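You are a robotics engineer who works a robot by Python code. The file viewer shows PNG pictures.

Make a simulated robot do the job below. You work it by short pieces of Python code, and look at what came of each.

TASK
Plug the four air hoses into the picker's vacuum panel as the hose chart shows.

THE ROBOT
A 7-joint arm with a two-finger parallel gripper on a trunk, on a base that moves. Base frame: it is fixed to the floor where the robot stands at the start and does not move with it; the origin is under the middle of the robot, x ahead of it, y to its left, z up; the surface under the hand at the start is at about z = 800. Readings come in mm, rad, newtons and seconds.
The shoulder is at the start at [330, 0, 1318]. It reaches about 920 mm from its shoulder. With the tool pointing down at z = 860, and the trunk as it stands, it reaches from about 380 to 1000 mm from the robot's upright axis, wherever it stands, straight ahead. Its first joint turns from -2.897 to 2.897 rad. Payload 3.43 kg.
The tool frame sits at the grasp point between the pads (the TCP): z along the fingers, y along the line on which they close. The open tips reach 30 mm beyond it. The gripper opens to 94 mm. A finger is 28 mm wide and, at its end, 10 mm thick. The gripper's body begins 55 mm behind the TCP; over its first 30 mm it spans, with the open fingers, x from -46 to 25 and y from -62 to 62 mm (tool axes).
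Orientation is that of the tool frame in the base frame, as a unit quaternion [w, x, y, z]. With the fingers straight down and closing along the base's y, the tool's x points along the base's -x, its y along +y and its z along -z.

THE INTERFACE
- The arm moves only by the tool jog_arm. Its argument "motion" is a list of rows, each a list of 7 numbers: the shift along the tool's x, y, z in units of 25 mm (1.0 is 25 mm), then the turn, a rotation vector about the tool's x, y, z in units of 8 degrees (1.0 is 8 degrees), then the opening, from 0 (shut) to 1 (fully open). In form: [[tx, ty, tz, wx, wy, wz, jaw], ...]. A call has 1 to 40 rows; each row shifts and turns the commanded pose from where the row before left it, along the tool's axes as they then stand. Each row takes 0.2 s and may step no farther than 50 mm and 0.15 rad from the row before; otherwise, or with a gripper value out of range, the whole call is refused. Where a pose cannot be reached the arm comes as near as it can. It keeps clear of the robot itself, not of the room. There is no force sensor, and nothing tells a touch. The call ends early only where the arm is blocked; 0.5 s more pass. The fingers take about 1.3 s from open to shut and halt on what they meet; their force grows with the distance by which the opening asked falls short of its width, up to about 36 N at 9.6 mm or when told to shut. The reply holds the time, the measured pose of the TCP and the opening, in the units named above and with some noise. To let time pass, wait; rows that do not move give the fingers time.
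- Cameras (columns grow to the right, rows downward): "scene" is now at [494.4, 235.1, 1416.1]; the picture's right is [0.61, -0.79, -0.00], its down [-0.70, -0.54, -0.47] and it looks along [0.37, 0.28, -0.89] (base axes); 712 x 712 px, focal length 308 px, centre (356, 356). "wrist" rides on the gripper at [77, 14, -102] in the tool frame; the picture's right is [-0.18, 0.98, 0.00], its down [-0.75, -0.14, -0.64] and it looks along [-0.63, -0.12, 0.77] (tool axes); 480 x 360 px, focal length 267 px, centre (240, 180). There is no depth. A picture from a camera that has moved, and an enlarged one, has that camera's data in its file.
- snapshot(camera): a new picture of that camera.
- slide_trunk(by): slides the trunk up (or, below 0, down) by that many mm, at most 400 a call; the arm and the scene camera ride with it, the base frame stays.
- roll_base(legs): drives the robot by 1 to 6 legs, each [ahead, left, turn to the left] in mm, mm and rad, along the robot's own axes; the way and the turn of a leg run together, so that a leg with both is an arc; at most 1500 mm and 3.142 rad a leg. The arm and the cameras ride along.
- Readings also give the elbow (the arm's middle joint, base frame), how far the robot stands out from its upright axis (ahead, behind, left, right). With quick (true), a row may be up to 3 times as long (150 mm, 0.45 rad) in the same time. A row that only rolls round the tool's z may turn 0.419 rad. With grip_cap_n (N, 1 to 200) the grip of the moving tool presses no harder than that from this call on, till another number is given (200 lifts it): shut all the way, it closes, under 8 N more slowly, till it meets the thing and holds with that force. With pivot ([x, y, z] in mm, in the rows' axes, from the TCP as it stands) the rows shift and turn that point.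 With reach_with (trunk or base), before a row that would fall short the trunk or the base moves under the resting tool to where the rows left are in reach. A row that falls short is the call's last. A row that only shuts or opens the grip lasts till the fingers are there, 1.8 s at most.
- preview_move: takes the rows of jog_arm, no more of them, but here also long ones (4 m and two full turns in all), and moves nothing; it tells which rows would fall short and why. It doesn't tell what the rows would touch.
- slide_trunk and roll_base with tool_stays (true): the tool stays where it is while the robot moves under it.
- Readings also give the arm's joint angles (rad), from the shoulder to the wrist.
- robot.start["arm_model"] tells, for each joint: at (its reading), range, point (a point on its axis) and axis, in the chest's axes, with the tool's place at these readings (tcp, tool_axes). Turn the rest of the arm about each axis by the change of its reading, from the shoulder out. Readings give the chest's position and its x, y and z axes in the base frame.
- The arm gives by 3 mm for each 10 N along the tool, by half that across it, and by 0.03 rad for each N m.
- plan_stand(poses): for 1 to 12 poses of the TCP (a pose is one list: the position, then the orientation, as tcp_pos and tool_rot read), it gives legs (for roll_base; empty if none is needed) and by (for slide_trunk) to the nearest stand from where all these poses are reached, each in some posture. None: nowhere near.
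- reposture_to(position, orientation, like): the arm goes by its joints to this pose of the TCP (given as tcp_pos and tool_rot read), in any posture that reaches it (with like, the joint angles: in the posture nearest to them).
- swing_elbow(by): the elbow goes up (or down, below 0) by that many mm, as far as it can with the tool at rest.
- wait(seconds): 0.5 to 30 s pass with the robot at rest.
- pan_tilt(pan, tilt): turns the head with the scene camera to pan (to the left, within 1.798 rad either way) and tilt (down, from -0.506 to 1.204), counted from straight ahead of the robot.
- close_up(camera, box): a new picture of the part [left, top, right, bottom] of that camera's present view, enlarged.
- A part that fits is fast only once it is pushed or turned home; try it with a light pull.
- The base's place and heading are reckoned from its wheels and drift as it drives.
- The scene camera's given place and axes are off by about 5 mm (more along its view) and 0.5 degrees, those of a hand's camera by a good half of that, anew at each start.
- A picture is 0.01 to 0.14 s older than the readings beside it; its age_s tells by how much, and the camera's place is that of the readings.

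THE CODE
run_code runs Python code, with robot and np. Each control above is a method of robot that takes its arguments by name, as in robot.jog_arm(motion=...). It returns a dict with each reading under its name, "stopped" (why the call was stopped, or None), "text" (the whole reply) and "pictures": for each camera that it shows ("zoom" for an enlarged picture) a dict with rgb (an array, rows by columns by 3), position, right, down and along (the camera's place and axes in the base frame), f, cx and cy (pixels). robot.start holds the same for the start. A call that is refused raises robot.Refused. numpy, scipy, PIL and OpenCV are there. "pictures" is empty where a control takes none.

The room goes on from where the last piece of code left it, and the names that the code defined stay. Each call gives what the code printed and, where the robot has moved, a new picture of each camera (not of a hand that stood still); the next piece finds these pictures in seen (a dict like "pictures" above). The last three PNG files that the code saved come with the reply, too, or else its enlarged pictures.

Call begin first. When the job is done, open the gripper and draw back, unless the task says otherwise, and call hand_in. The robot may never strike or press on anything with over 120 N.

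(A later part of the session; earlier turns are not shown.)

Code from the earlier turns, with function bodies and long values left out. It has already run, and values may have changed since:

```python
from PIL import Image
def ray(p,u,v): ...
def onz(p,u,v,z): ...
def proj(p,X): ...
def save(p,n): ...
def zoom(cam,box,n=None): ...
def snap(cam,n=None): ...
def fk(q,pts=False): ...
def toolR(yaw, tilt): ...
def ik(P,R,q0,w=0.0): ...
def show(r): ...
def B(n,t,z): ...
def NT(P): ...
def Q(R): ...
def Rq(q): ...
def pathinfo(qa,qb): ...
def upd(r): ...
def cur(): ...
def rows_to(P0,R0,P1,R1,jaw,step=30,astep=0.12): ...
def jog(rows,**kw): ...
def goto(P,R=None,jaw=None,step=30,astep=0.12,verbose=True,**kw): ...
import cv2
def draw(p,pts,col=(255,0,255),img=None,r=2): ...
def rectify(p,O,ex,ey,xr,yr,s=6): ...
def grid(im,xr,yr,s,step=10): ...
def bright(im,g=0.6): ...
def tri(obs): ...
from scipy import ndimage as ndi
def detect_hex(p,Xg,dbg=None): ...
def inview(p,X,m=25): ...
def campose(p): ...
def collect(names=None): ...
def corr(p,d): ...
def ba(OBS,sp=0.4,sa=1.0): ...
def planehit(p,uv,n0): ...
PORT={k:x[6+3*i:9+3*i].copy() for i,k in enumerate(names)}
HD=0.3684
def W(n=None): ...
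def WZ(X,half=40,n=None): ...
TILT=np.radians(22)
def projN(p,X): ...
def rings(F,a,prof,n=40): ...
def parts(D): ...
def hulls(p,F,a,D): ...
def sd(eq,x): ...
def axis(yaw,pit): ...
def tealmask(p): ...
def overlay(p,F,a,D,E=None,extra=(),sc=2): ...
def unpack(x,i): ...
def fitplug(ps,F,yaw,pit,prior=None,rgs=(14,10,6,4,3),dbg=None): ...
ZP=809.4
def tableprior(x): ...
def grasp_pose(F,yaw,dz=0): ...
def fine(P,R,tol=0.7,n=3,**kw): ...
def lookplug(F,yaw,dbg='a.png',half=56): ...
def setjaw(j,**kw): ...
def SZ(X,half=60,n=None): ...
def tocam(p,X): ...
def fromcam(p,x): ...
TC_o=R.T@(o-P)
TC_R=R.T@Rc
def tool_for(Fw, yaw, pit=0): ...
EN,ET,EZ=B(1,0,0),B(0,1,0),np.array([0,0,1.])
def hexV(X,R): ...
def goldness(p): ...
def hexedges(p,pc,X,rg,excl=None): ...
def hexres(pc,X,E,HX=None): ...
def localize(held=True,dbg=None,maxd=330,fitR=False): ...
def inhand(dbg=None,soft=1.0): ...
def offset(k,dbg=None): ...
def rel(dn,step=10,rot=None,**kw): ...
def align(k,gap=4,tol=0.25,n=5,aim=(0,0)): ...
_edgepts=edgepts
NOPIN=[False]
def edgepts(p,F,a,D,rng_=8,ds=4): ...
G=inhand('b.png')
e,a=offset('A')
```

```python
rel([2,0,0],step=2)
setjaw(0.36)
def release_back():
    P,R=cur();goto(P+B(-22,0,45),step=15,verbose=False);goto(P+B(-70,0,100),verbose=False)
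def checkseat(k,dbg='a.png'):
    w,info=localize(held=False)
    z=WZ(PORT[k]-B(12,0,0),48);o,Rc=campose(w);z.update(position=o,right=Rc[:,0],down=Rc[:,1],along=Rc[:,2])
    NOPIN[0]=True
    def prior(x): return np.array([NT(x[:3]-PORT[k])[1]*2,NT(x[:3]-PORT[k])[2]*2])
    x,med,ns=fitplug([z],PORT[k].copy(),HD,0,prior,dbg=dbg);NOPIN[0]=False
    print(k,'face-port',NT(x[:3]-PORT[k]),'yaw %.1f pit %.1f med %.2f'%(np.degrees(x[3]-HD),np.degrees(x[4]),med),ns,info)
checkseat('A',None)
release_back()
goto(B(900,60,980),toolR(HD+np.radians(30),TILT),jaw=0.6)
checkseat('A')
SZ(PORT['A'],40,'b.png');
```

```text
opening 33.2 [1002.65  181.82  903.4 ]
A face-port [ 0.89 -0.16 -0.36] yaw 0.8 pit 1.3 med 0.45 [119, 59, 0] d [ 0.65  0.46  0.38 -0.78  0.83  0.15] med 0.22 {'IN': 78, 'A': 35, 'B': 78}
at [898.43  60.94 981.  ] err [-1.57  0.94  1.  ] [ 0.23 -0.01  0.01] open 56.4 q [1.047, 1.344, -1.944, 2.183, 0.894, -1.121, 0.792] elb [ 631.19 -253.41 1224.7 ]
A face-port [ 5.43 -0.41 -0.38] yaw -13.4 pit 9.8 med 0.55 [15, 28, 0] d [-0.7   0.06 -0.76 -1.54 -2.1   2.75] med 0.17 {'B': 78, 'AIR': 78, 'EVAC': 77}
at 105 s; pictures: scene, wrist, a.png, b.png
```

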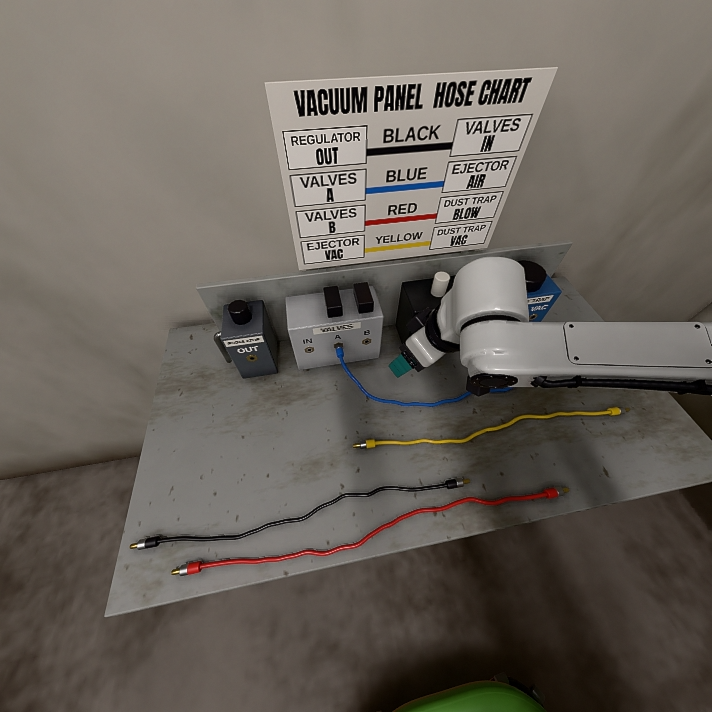

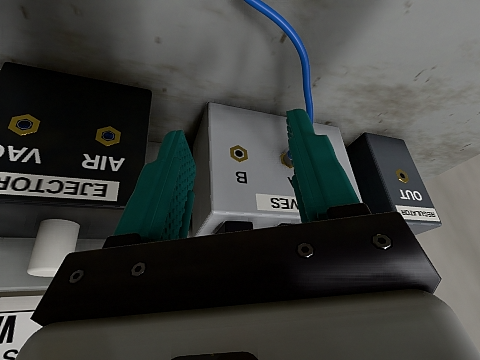

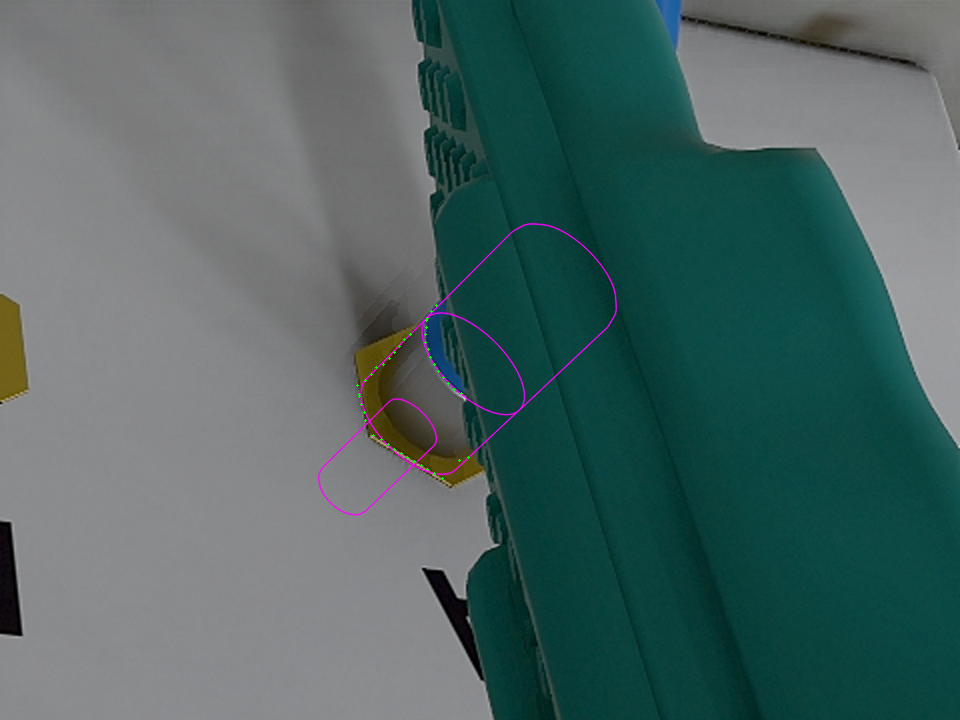

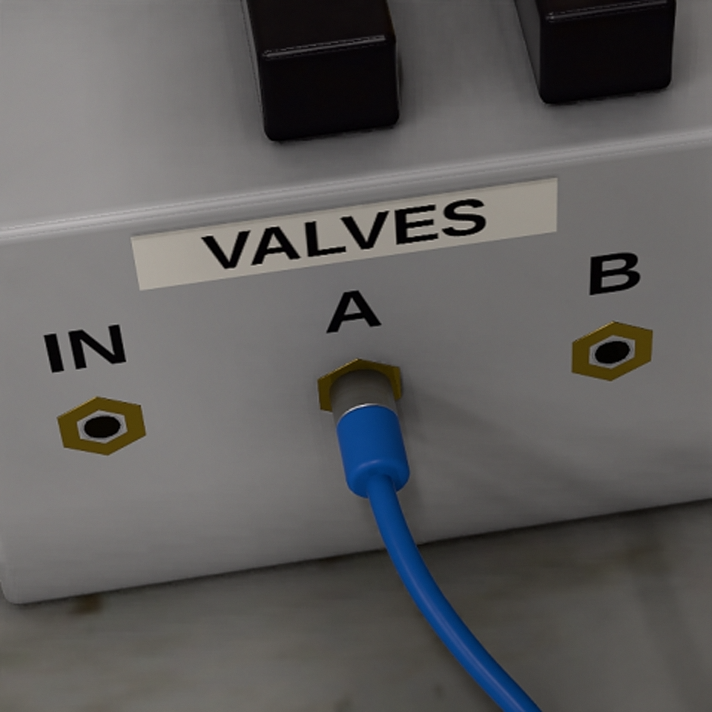

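```python
goto(B(880,-150,1030),toolR(HD-np.radians(30),np.radians(15)),jaw=0.6)
r=goto(B(900,-310,970),toolR(HD-np.radians(90),np.radians(15)));print(r['text'])
```

```text
at [ 880.33 -151.71 1030.3 ] err [ 0.33 -1.71  0.3 ] [0.12 0.01 0.12] open 56.4 q [1.34, 1.401, -1.78, 2.142, 1.058, -1.436, 1.398] elb [ 544.38 -305.86 1245.5 ]
at [ 899.44 -309.9   969.3 ] err [-0.56  0.1  -0.7 ] [-0.29  0.41 -0.12] open 56.4 q [1.278, 1.286, -1.721, 1.609, 1.038, -1.546, 1.981] elb [ 562.16 -291.18 1207.8 ]
clock: 109.6
tcp_pos: [950.7, 34.8, 969.3]
tool_rot: [0.106, 0.561, 0.817, -0.078]
opening: 56.4
joint angles: [1.278, 1.286, -1.721, 1.609, 1.038, -1.546, 1.981]
elbow: [629.3, -69.2, 1207.8]
joints allow a turn about the tool's z of: [1.92, -5.061]
trunk travel left (down, up): [-515.0, 95.0]
robot x, y, heading: [68.8, 58.2, 0.385]
stands out: [855.0, 450.0, 320.0, 403.0]
chest position: [375.4, 185.6, 1317.4]
chest axes: [[0.9261, 0.3772, -0.0002], [-0.3772, 0.9261, 0.0], [0.0002, 0.0001, 1.0]]
head pan, tilt: [-0.201, 0.951]
at 110 s; pictures: scene, wrist
```

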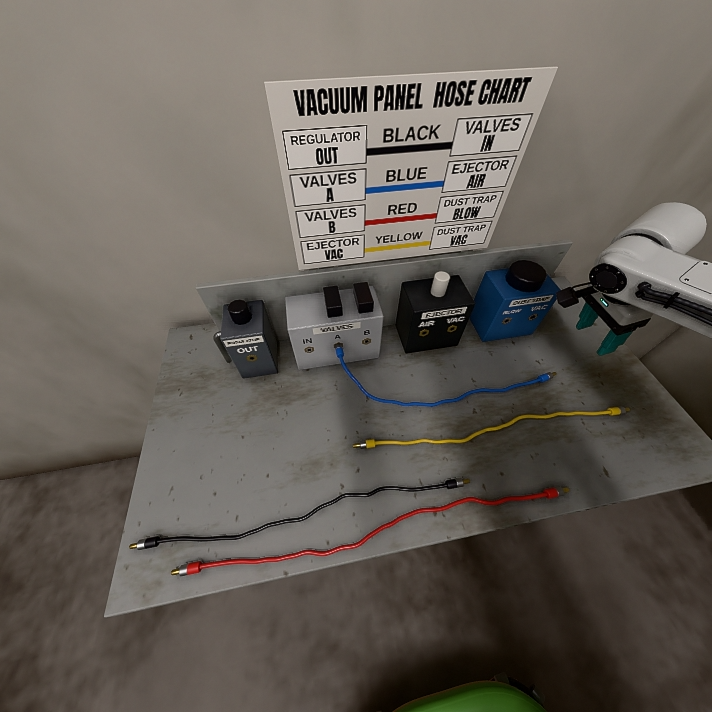

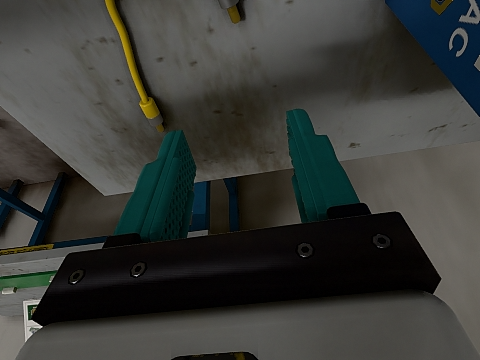

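```python
def colmask(p,c):
    im=cv2.GaussianBlur(p['rgb'].astype(np.float32),(0,0),1.0);r,g,b=im[...,0],im[...,1],im[...,2]
    if c=='blue': return (b>r*1.6+4)&(b>g*1.25)
    if c=='red': return (r>g*1.8+4)&(r>b*1.8+4)
    if c in('yellow','gold'): return (r>b*1.5+4)&(g>b*1.3+3)&(g>0.6*r)&(g<1.0*r)
    if c=='black': return (im.mean(2)<0.42*np.percentile(im.mean(2),70))&(r>0.8*g)&(b>0.8*g)
def search(z,F,yaw,c,span=14,ys=16):
    M=colmask(z,c).astype(np.float32);Gd=colmask(z,'gold').astype(np.float32)
    pin=[(s,l,0) for s in (10,12,14) for l in (-2,0,2)];npin=[(s,l,0) for s in (10,13) for l in (-6,6)]+[(23,l,0) for l in (-2,0,2)]
    body=[(s,l,0) for s in (-28,-24,-20,-16,-13) for l in (-6.5,0,6.5)]+[(-14,0,8),(-18,0,8)]
    nb=[(s,l,0) for s in (-26,-20,-14) for l in (-10,10)]+[(-10,0,8),(-6,0,8),(-2,0,8),(-9,4,7),(-9,-4,7)]
    L=np.array(pin+npin+body+nb,float);isg=np.r_[np.ones(len(pin)+len(npin)),np.zeros(len(body)+len(nb))]>0
    wt=np.r_[np.ones(len(pin)),-np.ones(len(npin)),np.ones(len(body)),-np.ones(len(nb))*1.5]
    g=np.arange(-span,span+.1,0.7);DX,DY=[m.ravel() for m in np.meshgrid(g,g)];best=(-1e9,)
    for y in yaw+np.radians(np.arange(-ys,ys+.1,2)):
        a=axis(y,0);l=np.array([-a[1],a[0],0]);X=np.array([F[0],F[1],ZP])+np.c_[DX,DY,0*DX][:,None]+(L[:,:1]*a+L[:,1:2]*l+L[:,2:]*EZ)[None]
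        uv=projN(z,X)-0.5;v=np.where(isg[None],ndi.map_coordinates(Gd,[uv[...,1],uv[...,0]],order=1),ndi.map_coordinates(M,[uv[...,1],uv[...,0]],order=1))
        sc=(v@wt).reshape(len(g),len(g));sc=ndi.gaussian_filter(sc,1.2).ravel();i=sc.argmax()
        if sc[i]>best[0]: best=(sc[i],np.array([F[0]+DX[i],F[1]+DY[i],ZP]),y)
    return best
def hover(F,yaw,c,dbg='a.png',dz=45):
    goto(*grasp_pose(F,yaw,dz),jaw=0.45,verbose=False)
    z=WZ(F-8*axis(yaw,0),64);sc,F,yaw=search(z,F,yaw,c);print('search',round(sc,1),NT(F),np.degrees(yaw-HD))
    F,yaw=lookplug(F,yaw,None)
    goto(*grasp_pose(F,yaw,22),step=15)
    return lookplug(F,yaw,dbg)
NOPIN[0]=False
w=W();tip=onz(w,236,19,ZP);s=seen['scene'];a=onz(s,553,375,ZP)-onz(s,538,380,ZP);yw=np.arctan2(a[1],a[0]);print(NT(tip),NT(onz(s,553,375,ZP)),np.degrees(yw-HD))
F,yw=hover(tip-14*axis(yw,0),yw,'blue')
```

```text
[ 903.12 -310.64  809.4 ] [ 894.05 -306.06  809.4 ] -81.52972326835025
search 24.8 [ 901.61 -299.26  809.4 ] -79.52972326835024
plug [ 901.59 -298.42  809.04] yaw -79.3 pit -0.0 med 0.28 [94, 51, 26]
at [ 896.91 -270.66  858.6 ] err [0.57 0.05 1.6 ] [ 0.22 -0.05 -0.12] open 42.4 q [1.243, 1.14, -1.943, 1.56, 0.742, -1.365, 1.986] elb [ 564.16 -263.77 1150.5 ]
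plug [ 900.11 -298.06  809.51] yaw -79.2 pit -0.0 med 0.27 [98, 54, 24]
at 112 s; pictures: scene, wrist, a.png
```

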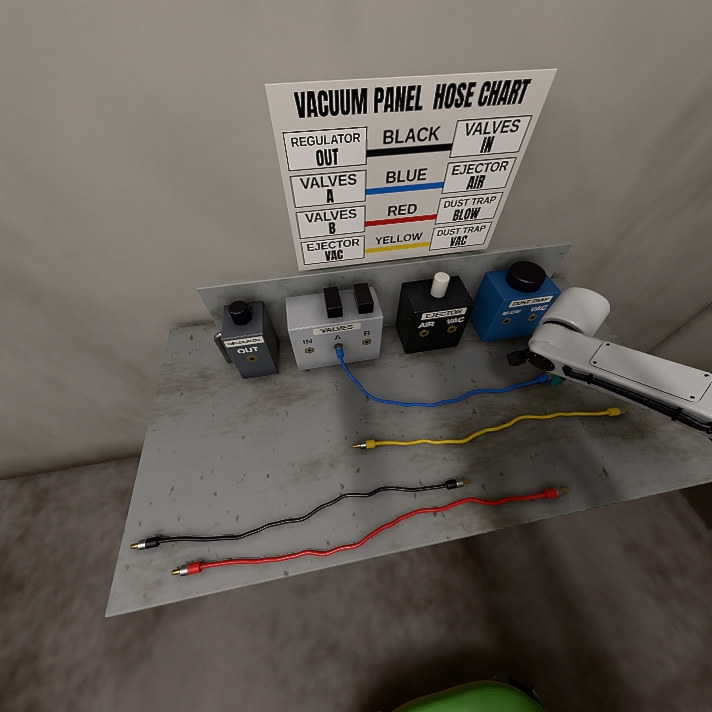

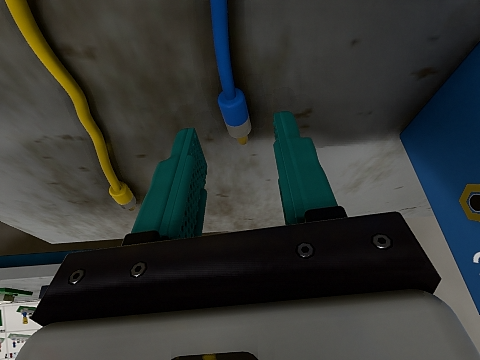

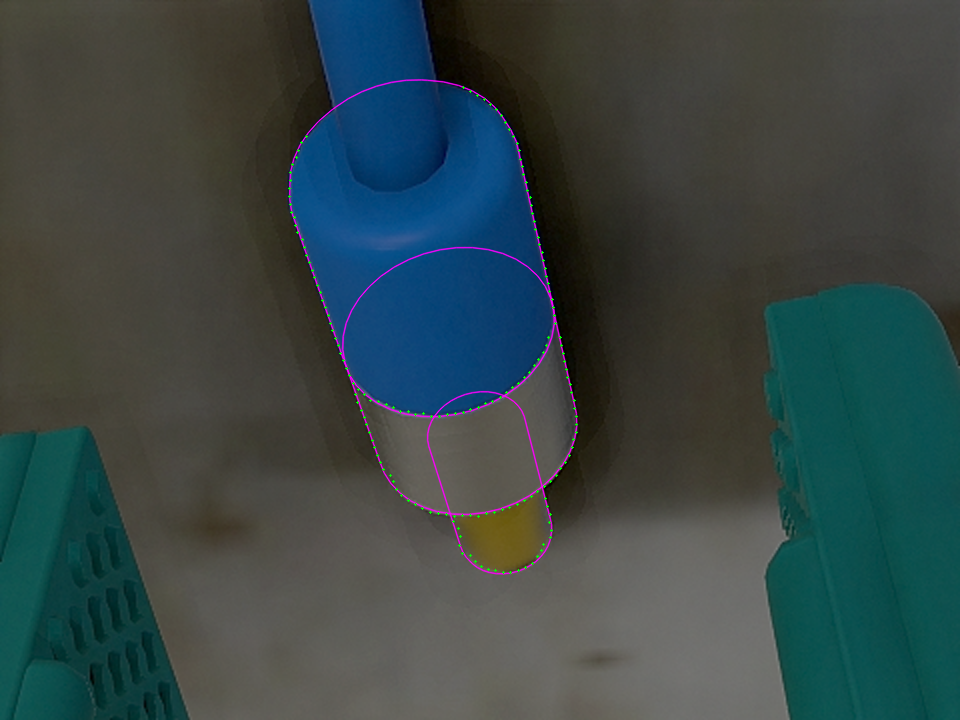

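```python
def plug_in_tool(F,yaw):
    w=W();return dict(F=tocam(w,F),a=campose(w)[1].T@axis(yaw,0))
def grab(F,yaw,dbg='a.png'):
    global G
    goto(*grasp_pose(F,yaw,5),step=8,verbose=False)
    for i in range(3):
        F,yaw=lookplug(F,yaw,None);w=W();o,Rc=campose(w);Rt=Rc@TC_R.T;Pt=o-Rt@TC_o
        a=axis(yaw,0);l=np.cross(EZ,a);d=(F-30.0*a-0.4*l+25.3*EZ)-Pt
        print('shift',np.array([d@a,d@l,d[2]]))
        if abs(d@a)<1.2 and abs(d@l)<1.0 and abs(d[2])<0.7: break
        if i<2: rel(NT(d),step=3)
    G=plug_in_tool(F,yaw)
    g=TC_o+TC_R@G['F'];g[1]=0.4;at=TC_R@G['a'];at[1]=0;at/=np.linalg.norm(at);G=dict(F=TC_R.T@(g-TC_o),a=TC_R.T@at);print('before',g)
    setjaw(0.0)
    G=inhand(dbg)
grab(F,yw)
P,R=cur();goto(P+[0,0,60],step=15,verbose=False)
goto(*tool_for(B(945,-170,880),HD-np.radians(45)),step=20,astep=0.1)
goto(*tool_for(PORT['AIR']-B(45,0,0),HD),step=20,astep=0.1)
G=inhand('b.png');e,a=offset('AIR')
```

```text
plug [ 901.01 -298.63  809.62] yaw -79.3 pit 0.2 med 0.44 [100, 51, 18]
shift [ 0.74  3.49 -3.12]
plug [ 901.63 -297.65  809.2 ] yaw -79.3 pit 0.1 med 0.35 [101, 51, 17]
shift [-0.4   0.87 -1.43]
plug [ 901.95 -297.62  808.66] yaw -79.2 pit 0.2 med 0.41 [101, 51, 19]
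shift [ 0.28 -1.1   0.47]
before [-18.58   0.4   34.46]
opening 15.0 [ 898.5  -269.88  833.8 ]
in hand [-18.83   0.56  34.66] tilt 22.2 yaw 0.3 med 0.44 [61, 28, 3]
at [ 924.23 -148.5   904.5 ] err [ 1.11  0.22 -0.5 ] [-0.01 -0.02 -0.43] open 14.6 q [1.178, 1.234, -2.002, 1.848, 0.712, -1.321, 1.737] elb [ 584.15 -265.59 1182.  ]
at [953.15 -18.6  901.4 ] err [-0.81 -0.07  0.55] [0.29 0.39 0.14] open 14.6 q [1.005, 1.311, -2.079, 1.881, 0.754, -1.023, 1.225] elb [ 639.09 -240.17 1206.8 ]
in hand [-18.95   0.52  34.53] tilt 21.8 yaw 0.1 med 0.43 [45, 15, 6]
tip-port [-34.62  -0.34   0.31] axis yaw -0.2 pit 0.2 d [-0.76 -0.29  0.21 -0.25 -2.24  1.19] med 0.19 {'B': 78, 'AIR': 12, 'EVAC': 45, 'BLOW': 78}
at 122 s; pictures: scene, wrist, a.png, b.png
```

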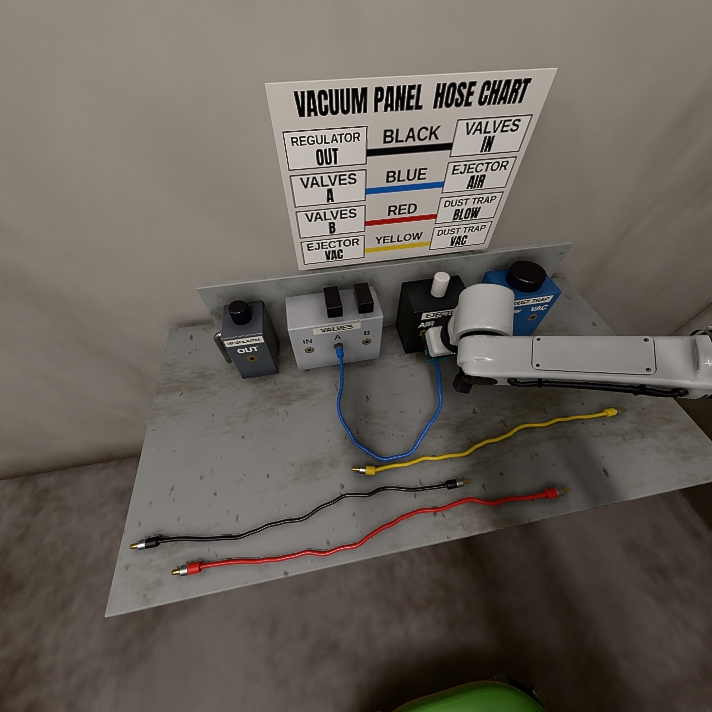

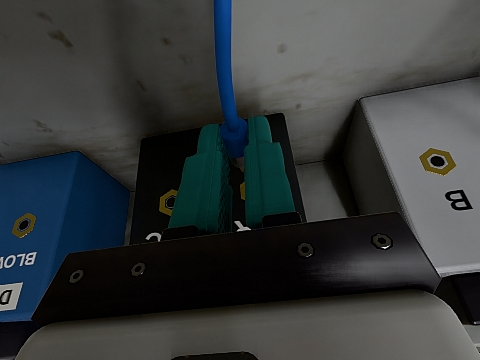

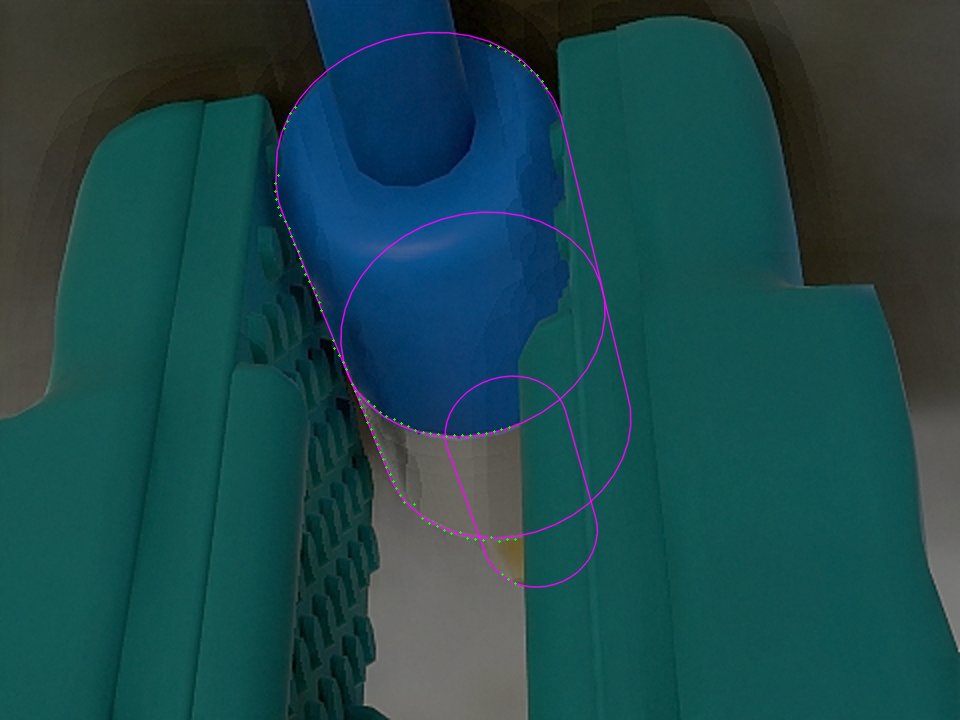

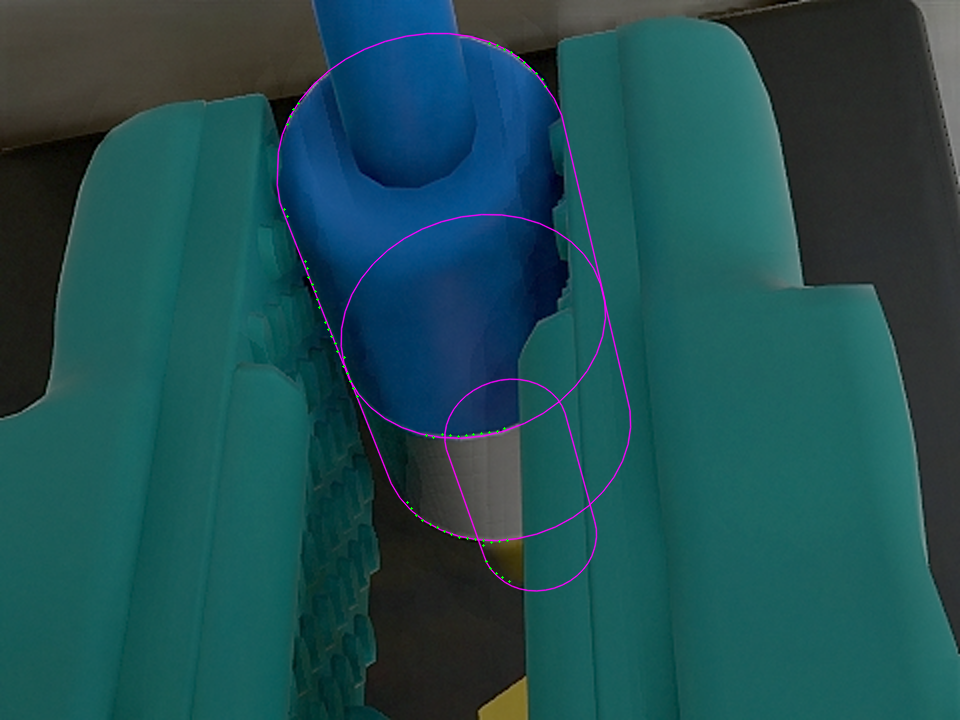

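```python
def insert(k):
    global G
    NOPIN[0]=False
    align(k,gap=12,n=2);G=inhand()
    e=align(k,gap=3.5,tol=0.45,n=5)
    cmd=e[0]
    rel([4.5-e[0],-0.7*e[1],-0.7*e[2]],step=3);cmd=4.5
    G=inhand();e,a=offset(k)
    if e[0]<1.8: print('NOT IN');return None
    NOPIN[0]=True
    for i in range(7):
        st=5 if i<2 else 3
        rel([st,0,0.25],step=2.5);cmd+=st;e0=e[0];G=inhand('b.png');e,a=offset(k);print('   cmd',cmd,'lag',round(cmd-e[0],1))
        if cmd-e[0]>10.5 or (e[0]>14.3 and e[0]-e0<1.0): break
    return cmd,e
res=insert('AIR')
```

```text
tip-port [-34.62  -0.34   0.31] axis yaw -0.2 pit 0.2 d [-0.76 -0.29  0.21 -0.26 -2.23  1.19] med 0.19 {'B': 78, 'AIR': 12, 'EVAC': 45, 'BLOW': 78}
tip-port [-12.55  -0.01  -0.16] axis yaw -0.2 pit 0.1 d [ 0.32 -0.65  0.13  0.5   1.22 -0.34] med 0.20 {'B': 78, 'AIR': 23, 'EVAC': 78}
in hand [-18.97   0.51  34.57] tilt 21.8 yaw 0.0 med 0.28 [48, 16, 7]
tip-port [-12.52  -0.03  -0.2 ] axis yaw -0.3 pit 0.1 d [ 0.31 -0.65  0.13  0.52  1.22 -0.34] med 0.20 {'B': 78, 'AIR': 23, 'EVAC': 78}
tip-port [-2.79  1.36 -0.18] axis yaw -0.2 pit 0.1 d [ 0.3  -0.26  0.32 -0.06  0.51  1.1 ] med 0.26 {'B': 75, 'AIR': 24, 'EVAC': 78}
tip-port [-3.7  -0.73  0.6 ] axis yaw -0.2 pit 0.1 d [ 1.03 -0.63  0.27 -0.15  0.11 -1.39] med 0.24 {'B': 72, 'AIR': 21, 'EVAC': 78}
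tip-port [-3.61 -0.13  0.26] axis yaw -0.2 pit 0.2 d [-0.96  1.33  0.36 -1.29 -0.55  0.38] med 0.24 {'B': 73, 'AIR': 22, 'EVAC': 78}
in hand [-19.02   0.49  34.56] tilt 21.6 yaw 0.0 med 0.45 [45, 17, 7]
tip-port [4.14 0.05 0.45] axis yaw -0.3 pit 0.3 d [ 0.25 -0.43 -0.23 -0.11 -0.02  0.25] med 0.21 {'B': 62, 'AIR': 14, 'EVAC': 78}
in hand [-19.06   0.5   34.58] tilt 21.5 yaw 0.0 med 0.35 [48, 19, 0]
tip-port [7.87 0.06 0.45] axis yaw -0.3 pit 0.3 d [ 0.87  0.4   0.96 -0.65  1.1  -0.94] med 0.18 {'AIR': 10, 'EVAC': 78}
   cmd 9.5 lag 1.6
in hand [-19.05   0.5   34.6 ] tilt 21.6 yaw 0.1 med 0.3 [46, 20, 0]
tip-port [10.18 -0.12  0.06] axis yaw -0.3 pit -0.2 d [-0.41 -0.31 -0.48 -0.04 -0.29 -0.58] med 0.19 {'AIR': 8, 'EVAC': 78}
   cmd 14.5 lag 4.3
in hand [-19.03   0.54  34.49] tilt 21.7 yaw -0.0 med 0.3 [48, 20, 0]
tip-port [14.23  0.05  0.41] axis yaw -0.4 pit -0.5 d [ 0.13 -1.    0.69  0.48  0.55 -0.27] med 0.16 {'AIR': 7, 'EVAC': 78}
   cmd 17.5 lag 3.3
in hand [-18.88   0.57  34.32] tilt 21.8 yaw 0.0 med 0.28 [46, 19, 0]
tip-port [14.26  0.01  0.27] axis yaw -0.3 pit -0.7 d [-0.02  0.06  0.31 -0.41  0.43 -0.71] med 0.16 {'AIR': 6, 'EVAC': 78}
   cmd 20.5 lag 6.2
in hand [-18.83   0.59  34.23] tilt 21.9 yaw 0.0 med 0.35 [48, 18, 0]
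tip-port [14.13  0.05  0.28] axis yaw -0.2 pit -1.0 d [ 0.86 -0.06  1.15 -0.16  1.2   0.62] med 0.17 {'AIR': 6, 'EVAC': 78}
   cmd 23.5 lag 9.4
in hand [-18.69   0.56  33.97] tilt 21.5 yaw -0.1 med 0.26 [52, 20, 0]
tip-port [14.08 -0.06  0.1 ] axis yaw -0.3 pit -1.2 d [ 0.51  0.84 -0.53 -0.91  0.1  -1.06] med 0.20 {'AIR': 6, 'EVAC': 78}
   cmd 26.5 lag 12.4
at 129 s; pictures: scene, wrist, b.png
```

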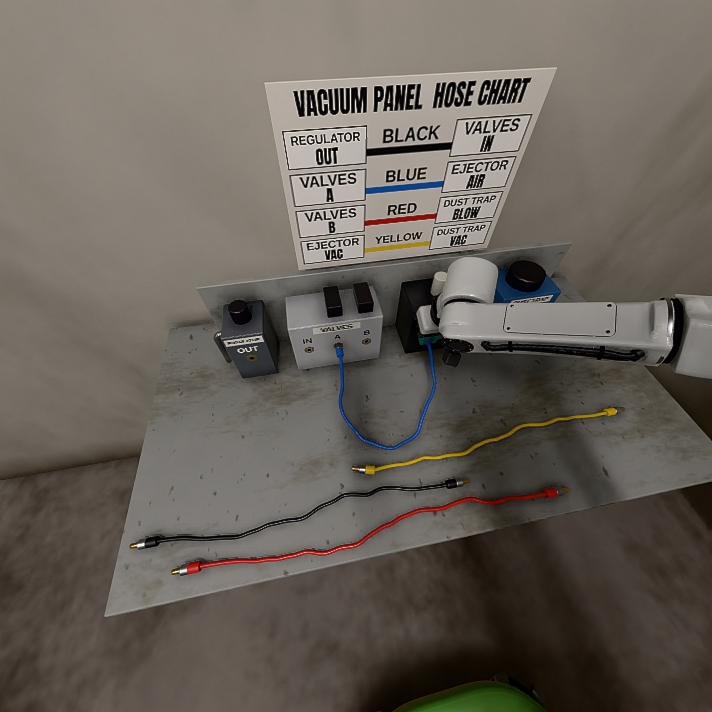

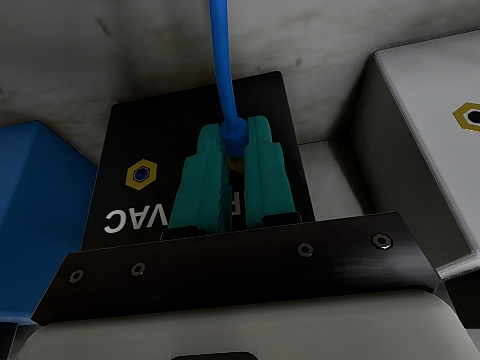

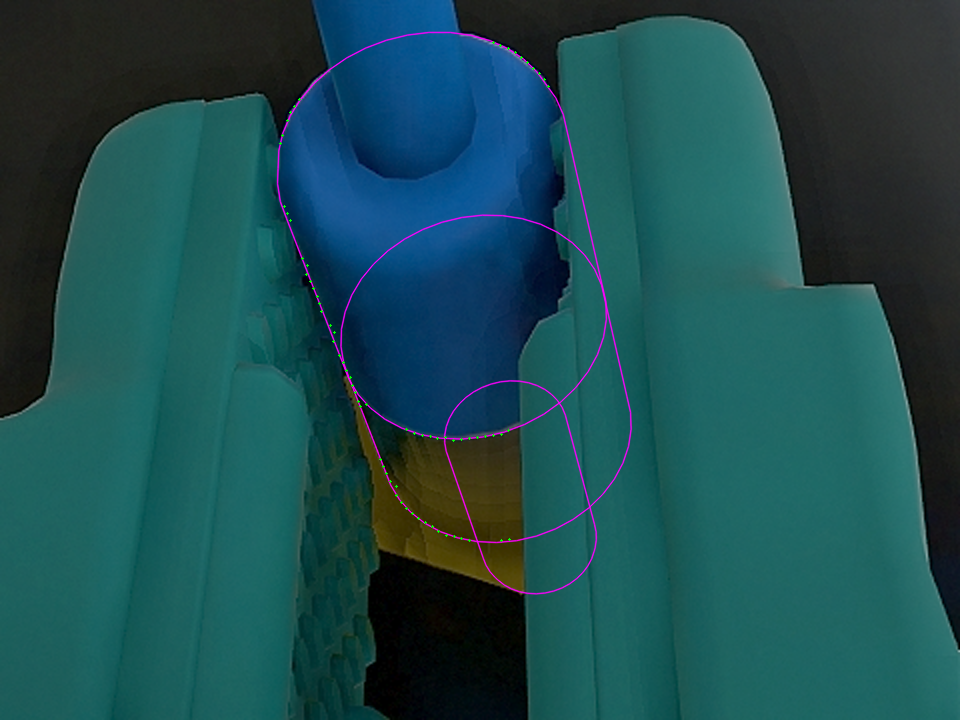

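```python
def pulltest(k,res,pull=3.0):
    global G
    cmd,e=res;lag=cmd-e[0]
    rel([-lag,0,-0.5],step=3);G=inhand();e1,a=offset(k)
    rel([-pull,0,0],step=1.5);G=inhand();e2,a=offset(k)
    rel([pull,0,0],step=1.5)
    print('moved out by',round(e1[0]-e2[0],2));return e1[0]-e2[0]<0.8
if pulltest('AIR',res):
    setjaw(0.36);checkseat('AIR','a.png');release_back()
    goto(B(850,-40,1000),toolR(HD+np.radians(40),TILT),jaw=0.45)
    goto(B(770,110,930),toolR(HD+np.radians(90),TILT))
    SZ(PORT['AIR'],40,'b.png')
```

```text
in hand [-18.57   0.58  33.54] tilt 20.8 yaw -0.1 med 0.27 [48, 19, 0]
tip-port [13.89 -0.04  0.5 ] axis yaw -0.3 pit 0.8 d [ 0.92  0.33 -0.59 -0.22  0.4  -0.83] med 0.20 {'AIR': 7, 'EVAC': 78}
in hand [-18.58   0.62  33.39] tilt 20.4 yaw -0.0 med 0.26 [51, 21, 0]
tip-port [13.37  0.11  0.85] axis yaw -0.3 pit 1.7 d [-0.55 -0.16  1.24 -0.21  0.34 -0.18] med 0.21 {'AIR': 7, 'EVAC': 78}
moved out by 0.53
opening 33.7 [1000.7   -19.27  903.8 ]
AIR face-port [-1.66  0.1   0.44] yaw 0.2 pit 1.3 med 0.23 [120, 56, 0] d [ 0.51  1.13  0.91 -1.03  0.67 -0.72] med 0.17 {'AIR': 33, 'EVAC': 78}
at [849.68 -39.22 999.9 ] err [-0.32  0.78 -0.1 ] [ 0.2  -0.08 -0.14] open 42.7 q [1.276, 1.658, -2.094, 2.299, 1.065, -0.777, 0.513] elb [ 561.71 -307.62 1332.4 ]
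at [769.5  107.93 931.4 ] err [-0.5  -2.07  1.4 ] [-0.1  -0.02  0.22] open 42.7 q [0.935, 1.585, -2.295, 2.32, 1.059, -0.672, -0.045] elb [ 665.43 -239.4  1301.5 ]
at 140 s; pictures: scene, wrist, a.png, b.png
```

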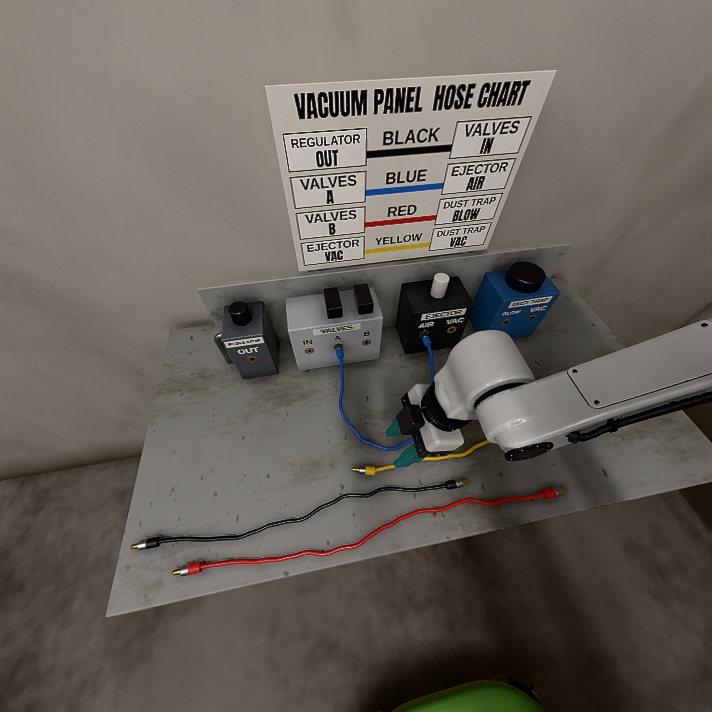

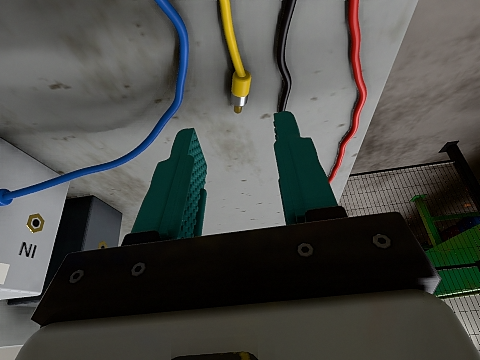

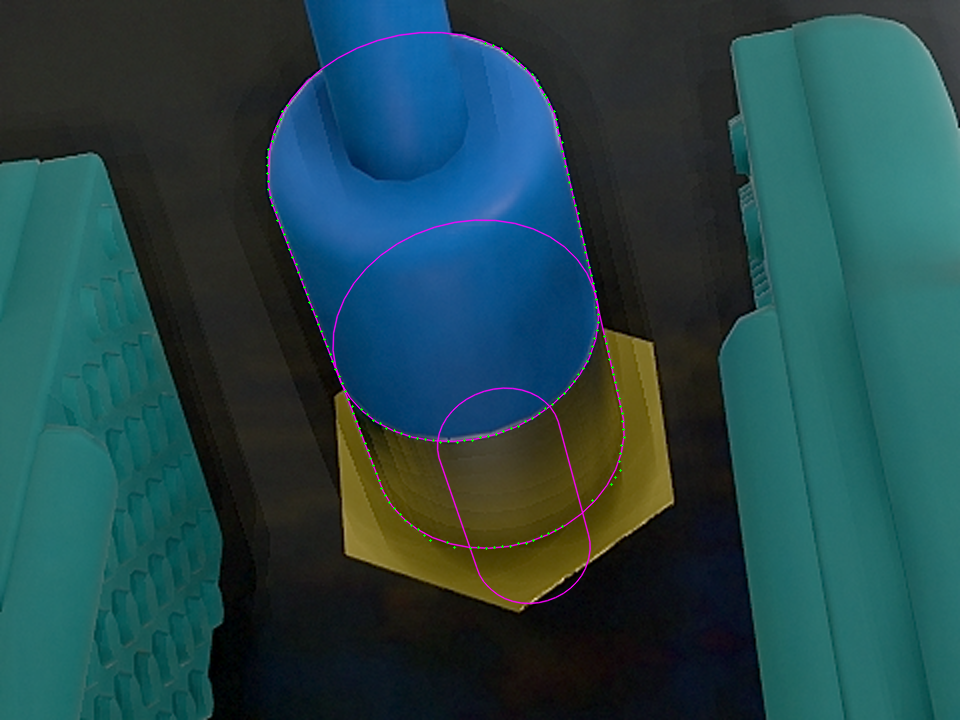

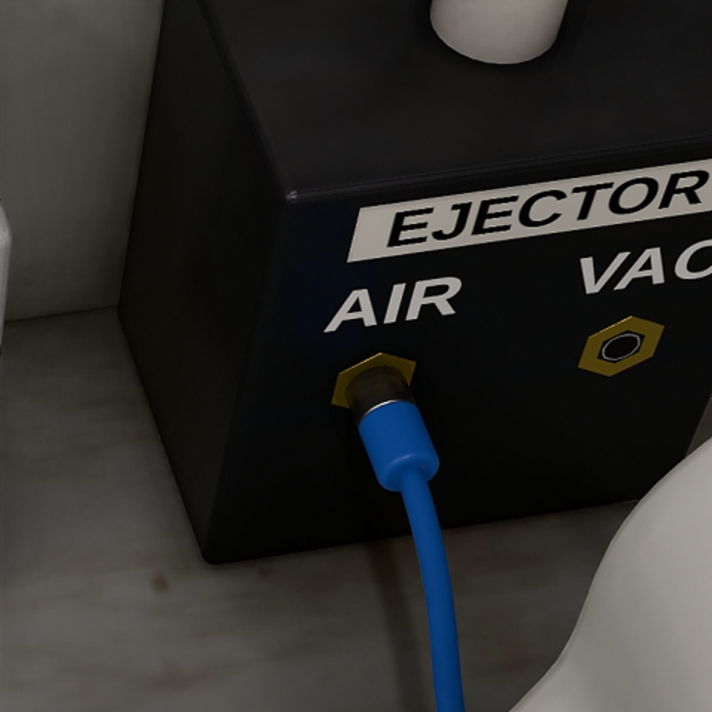

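```python
RTOP=toolR(HD+np.pi,np.radians(-25))
def top_pose(k,ncam=1008,zcam=1075):
    v=NT(PORT[k]);C=B(ncam,v[1],zcam);return C-RTOP@TC_o,RTOP
P,R=top_pose('A');print(NT(P))
goto(B(850,120,1020),toolR(HD+np.radians(100),np.radians(5)),jaw=0.8)
P0,R0=cur();rows=rows_to(P0,R0,P+B(-70,0,30),R,0.8);print(robot.preview_move(motion=rows)['text'])
```

```text
[982.01 199.83 948.59]
at [ 852.8  122.4 1018.3] err [ 2.8  2.4 -1.7] [ 0.06  0.23 -0.23] open 74.7 q [0.663, 1.857, -2.096, 2.169, 1.564, -0.895, -0.304] elb [ 725.11 -152.57 1407.3 ]
every row is in reach
at 141 s; pictures: scene, wrist
```

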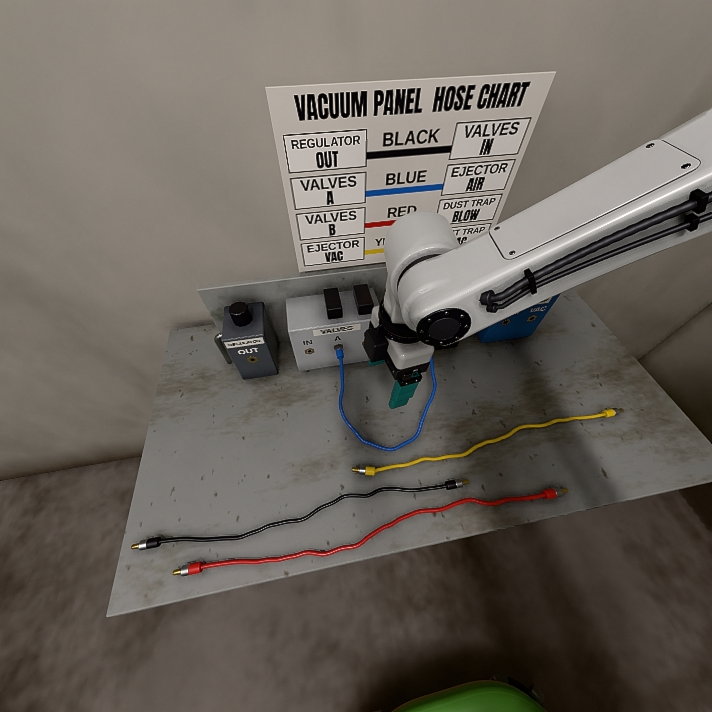

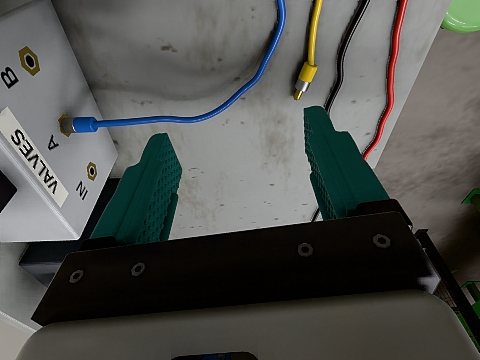

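```python
goto(P+B(-70,0,30),R)
goto(P,R,step=20)
TV={}
TV['A']=WZ(PORT['A']-B(12,0,0),40,'a.png')
goto(*top_pose('AIR'),step=20)
TV['AIR']=WZ(PORT['AIR']-B(12,0,0),40,'b.png')
for k in TV:
    Image.fromarray(cv2.resize(bright(TV[k]['rgb'],0.65),None,fx=2,fy=2,interpolation=cv2.INTER_CUBIC)).save({'A':'a.png','AIR':'b.png'}[k])
```

```text
at [910.65 198.68 979.7 ] err [-1.36 -1.14  1.11] [-0.11  0.19  0.01] open 74.7 q [0.424, 1.73, -2.26, 2.089, 0.84, -1.023, -1.14] elb [ 768.26  -81.32 1353.4 ]
at [982.73 201.3  947.9 ] err [ 0.72  1.48 -0.69] [-0.23 -0.29 -0.17] open 74.7 q [0.377, 1.602, -2.236, 1.794, 0.888, -0.951, -1.337] elb [ 774.62  -66.52 1308.8 ]
at [981.3   -1.49 948.1 ] err [-0.71 -0.24 -0.49] [-0.11  0.19  0.01] open 74.7 q [0.834, 1.667, -2.239, 1.925, 0.857, -0.801, -1.642] elb [ 695.02 -213.84 1314.4 ]
at 148 s; pictures: scene, wrist, a.png, b.png
```

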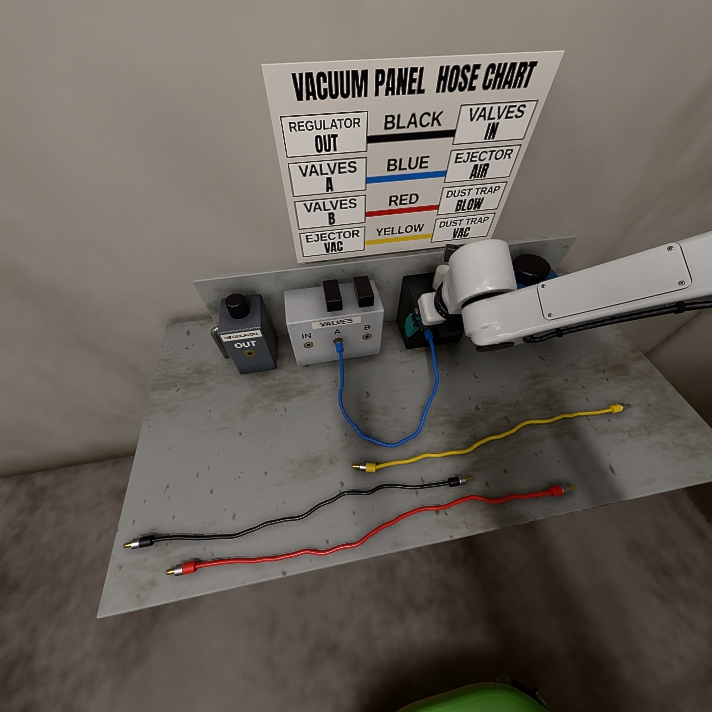

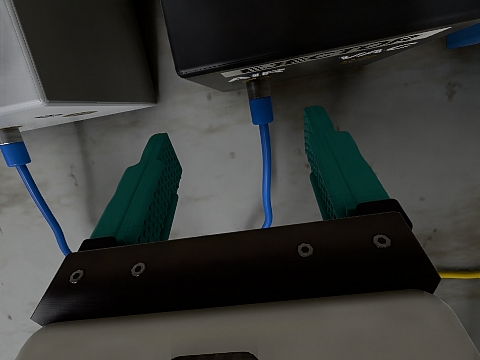

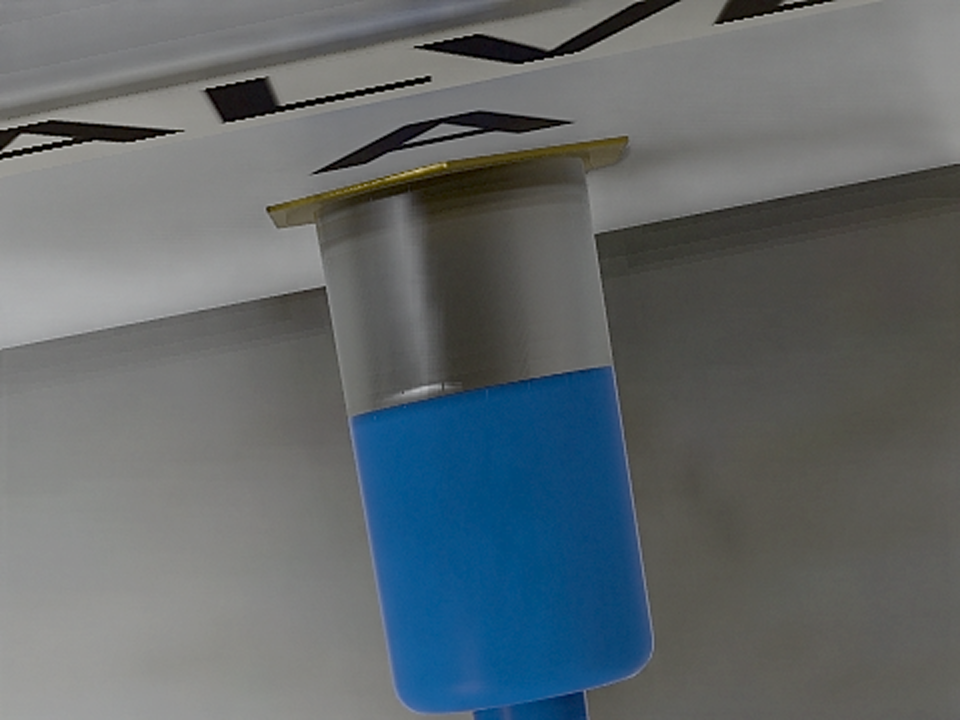

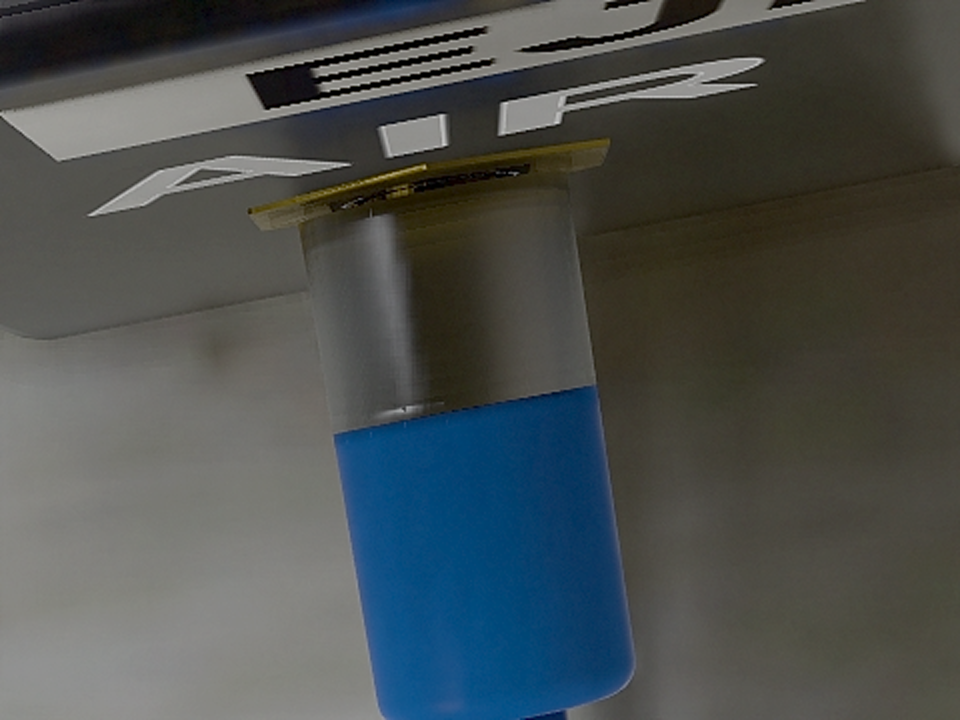

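```python
def nominalG(): 
    return dict(F=TC_R.T@(np.array([-18.6,0.5,34.5])-TC_o),a=TC_R.T@np.array([-np.cos(TILT),0,np.sin(TILT)]))
def regrip(k):
    global G
    G=nominalG();P,R=tool_for(PORT[k]-B(1,0,0),HD)
    goto(P+B(-22,0,45),R,jaw=0.36,verbose=False);goto(P+B(-4,0,8),R,step=12,verbose=False)
    for i in range(4):
        w,info=localize(held=False);e=NT(fromcam(w,G['F'])-PORT[k])+[1,0,0];print(e,info)
        if np.linalg.norm(e)<0.9: break
        if i<3: rel(-e,step=4)
    setjaw(0.0);NOPIN[0]=True;G=inhand();return offset(k)
P,R=cur();goto(P+B(-110,60,50),verbose=False)
goto(B(860,20,1010),toolR(HD+np.radians(90),np.radians(5)),verbose=False)
goto(B(900,-18,980),toolR(HD,TILT),jaw=0.36)
e,a=regrip('AIR')
for i in range(3):
    rel([2.5,0,0],step=1.5);G=inhand();e,a=offset('AIR')
rel([-6.5,0,0],step=2);G=inhand();e,a=offset('AIR')
```

```text
at [900.72 -17.55 980.  ] err [0.72 0.45 0.  ] [-0.23 -0.46  0.43] open 34.4 q [1.18, 1.25, -1.864, 2.206, 0.787, -1.367, 1.134] elb [ 586.96 -269.14 1172.9 ]
[-6.62 -1.27  7.34] d [ 0.6   0.5  -0.49 -0.31  0.24  0.45] med 0.20 {'AIR': 35, 'EVAC': 74}
[ 0.54 -0.52 -0.55] d [ 0.04  0.21  0.1  -0.49  0.03 -0.51] med 0.17 {'AIR': 34, 'EVAC': 78}
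[-0.28  0.97 -0.34] d [ 1.11 -0.45 -1.01 -0.15  0.54 -0.48] med 0.19 {'AIR': 34, 'EVAC': 78}
[ 0.26 -0.44 -0.2 ] d [ 0.26 -0.44  0.37 -0.11  0.39 -1.73] med 0.18 {'AIR': 34, 'EVAC': 78}
opening 14.8 [1001.59  -18.65  901.3 ]
in hand [-18.03   0.54  33.77] tilt 20.6 yaw 0.0 med 0.36 [48, 23, 0]
tip-port [13.51 -0.01  0.44] axis yaw -0.1 pit 1.4 d [ 0.2  -0.12  0.68 -0.27  0.57 -1.11] med 0.18 {'AIR': 7, 'EVAC': 78}
in hand [-17.87   0.6   33.48] tilt 20.3 yaw 0.1 med 0.28 [49, 22, 0]
tip-port [13.31  0.03  0.63] axis yaw 0.0 pit 1.6 d [ 0.2  -0.17  0.71 -0.36  0.62 -1.17] med 0.20 {'AIR': 8, 'EVAC': 78}
in hand [-17.78   0.65  33.32] tilt 20.4 yaw 0.2 med 0.29 [51, 17, 0]
tip-port [13.27  0.16  0.72] axis yaw 0.2 pit 1.2 d [-0.09 -0.18  1.19 -0.49  0.62 -1.06] med 0.20 {'AIR': 7, 'EVAC': 78}
in hand [-17.69   0.65  33.28] tilt 20.5 yaw 0.2 med 0.35 [49, 19, 0]
tip-port [13.93  0.1   0.54] axis yaw 0.1 pit 0.8 d [-0.49 -0.06  1.06 -0.61  0.44 -1.  ] med 0.19 {'AIR': 7, 'EVAC': 78}
in hand [-17.65   0.65  33.17] tilt 20.5 yaw 0.2 med 0.25 [45, 16, 0]
tip-port [13.97  0.    0.6 ] axis yaw 0.1 pit 1.4 d [ 0.08  0.04 -0.07  0.08  0.15  0.21] med 0.18 {'AIR': 7, 'EVAC': 78}
at 165 s; pictures: scene, wrist, 564_zoom.png, 566_zoom.png, 567_zoom.png
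```

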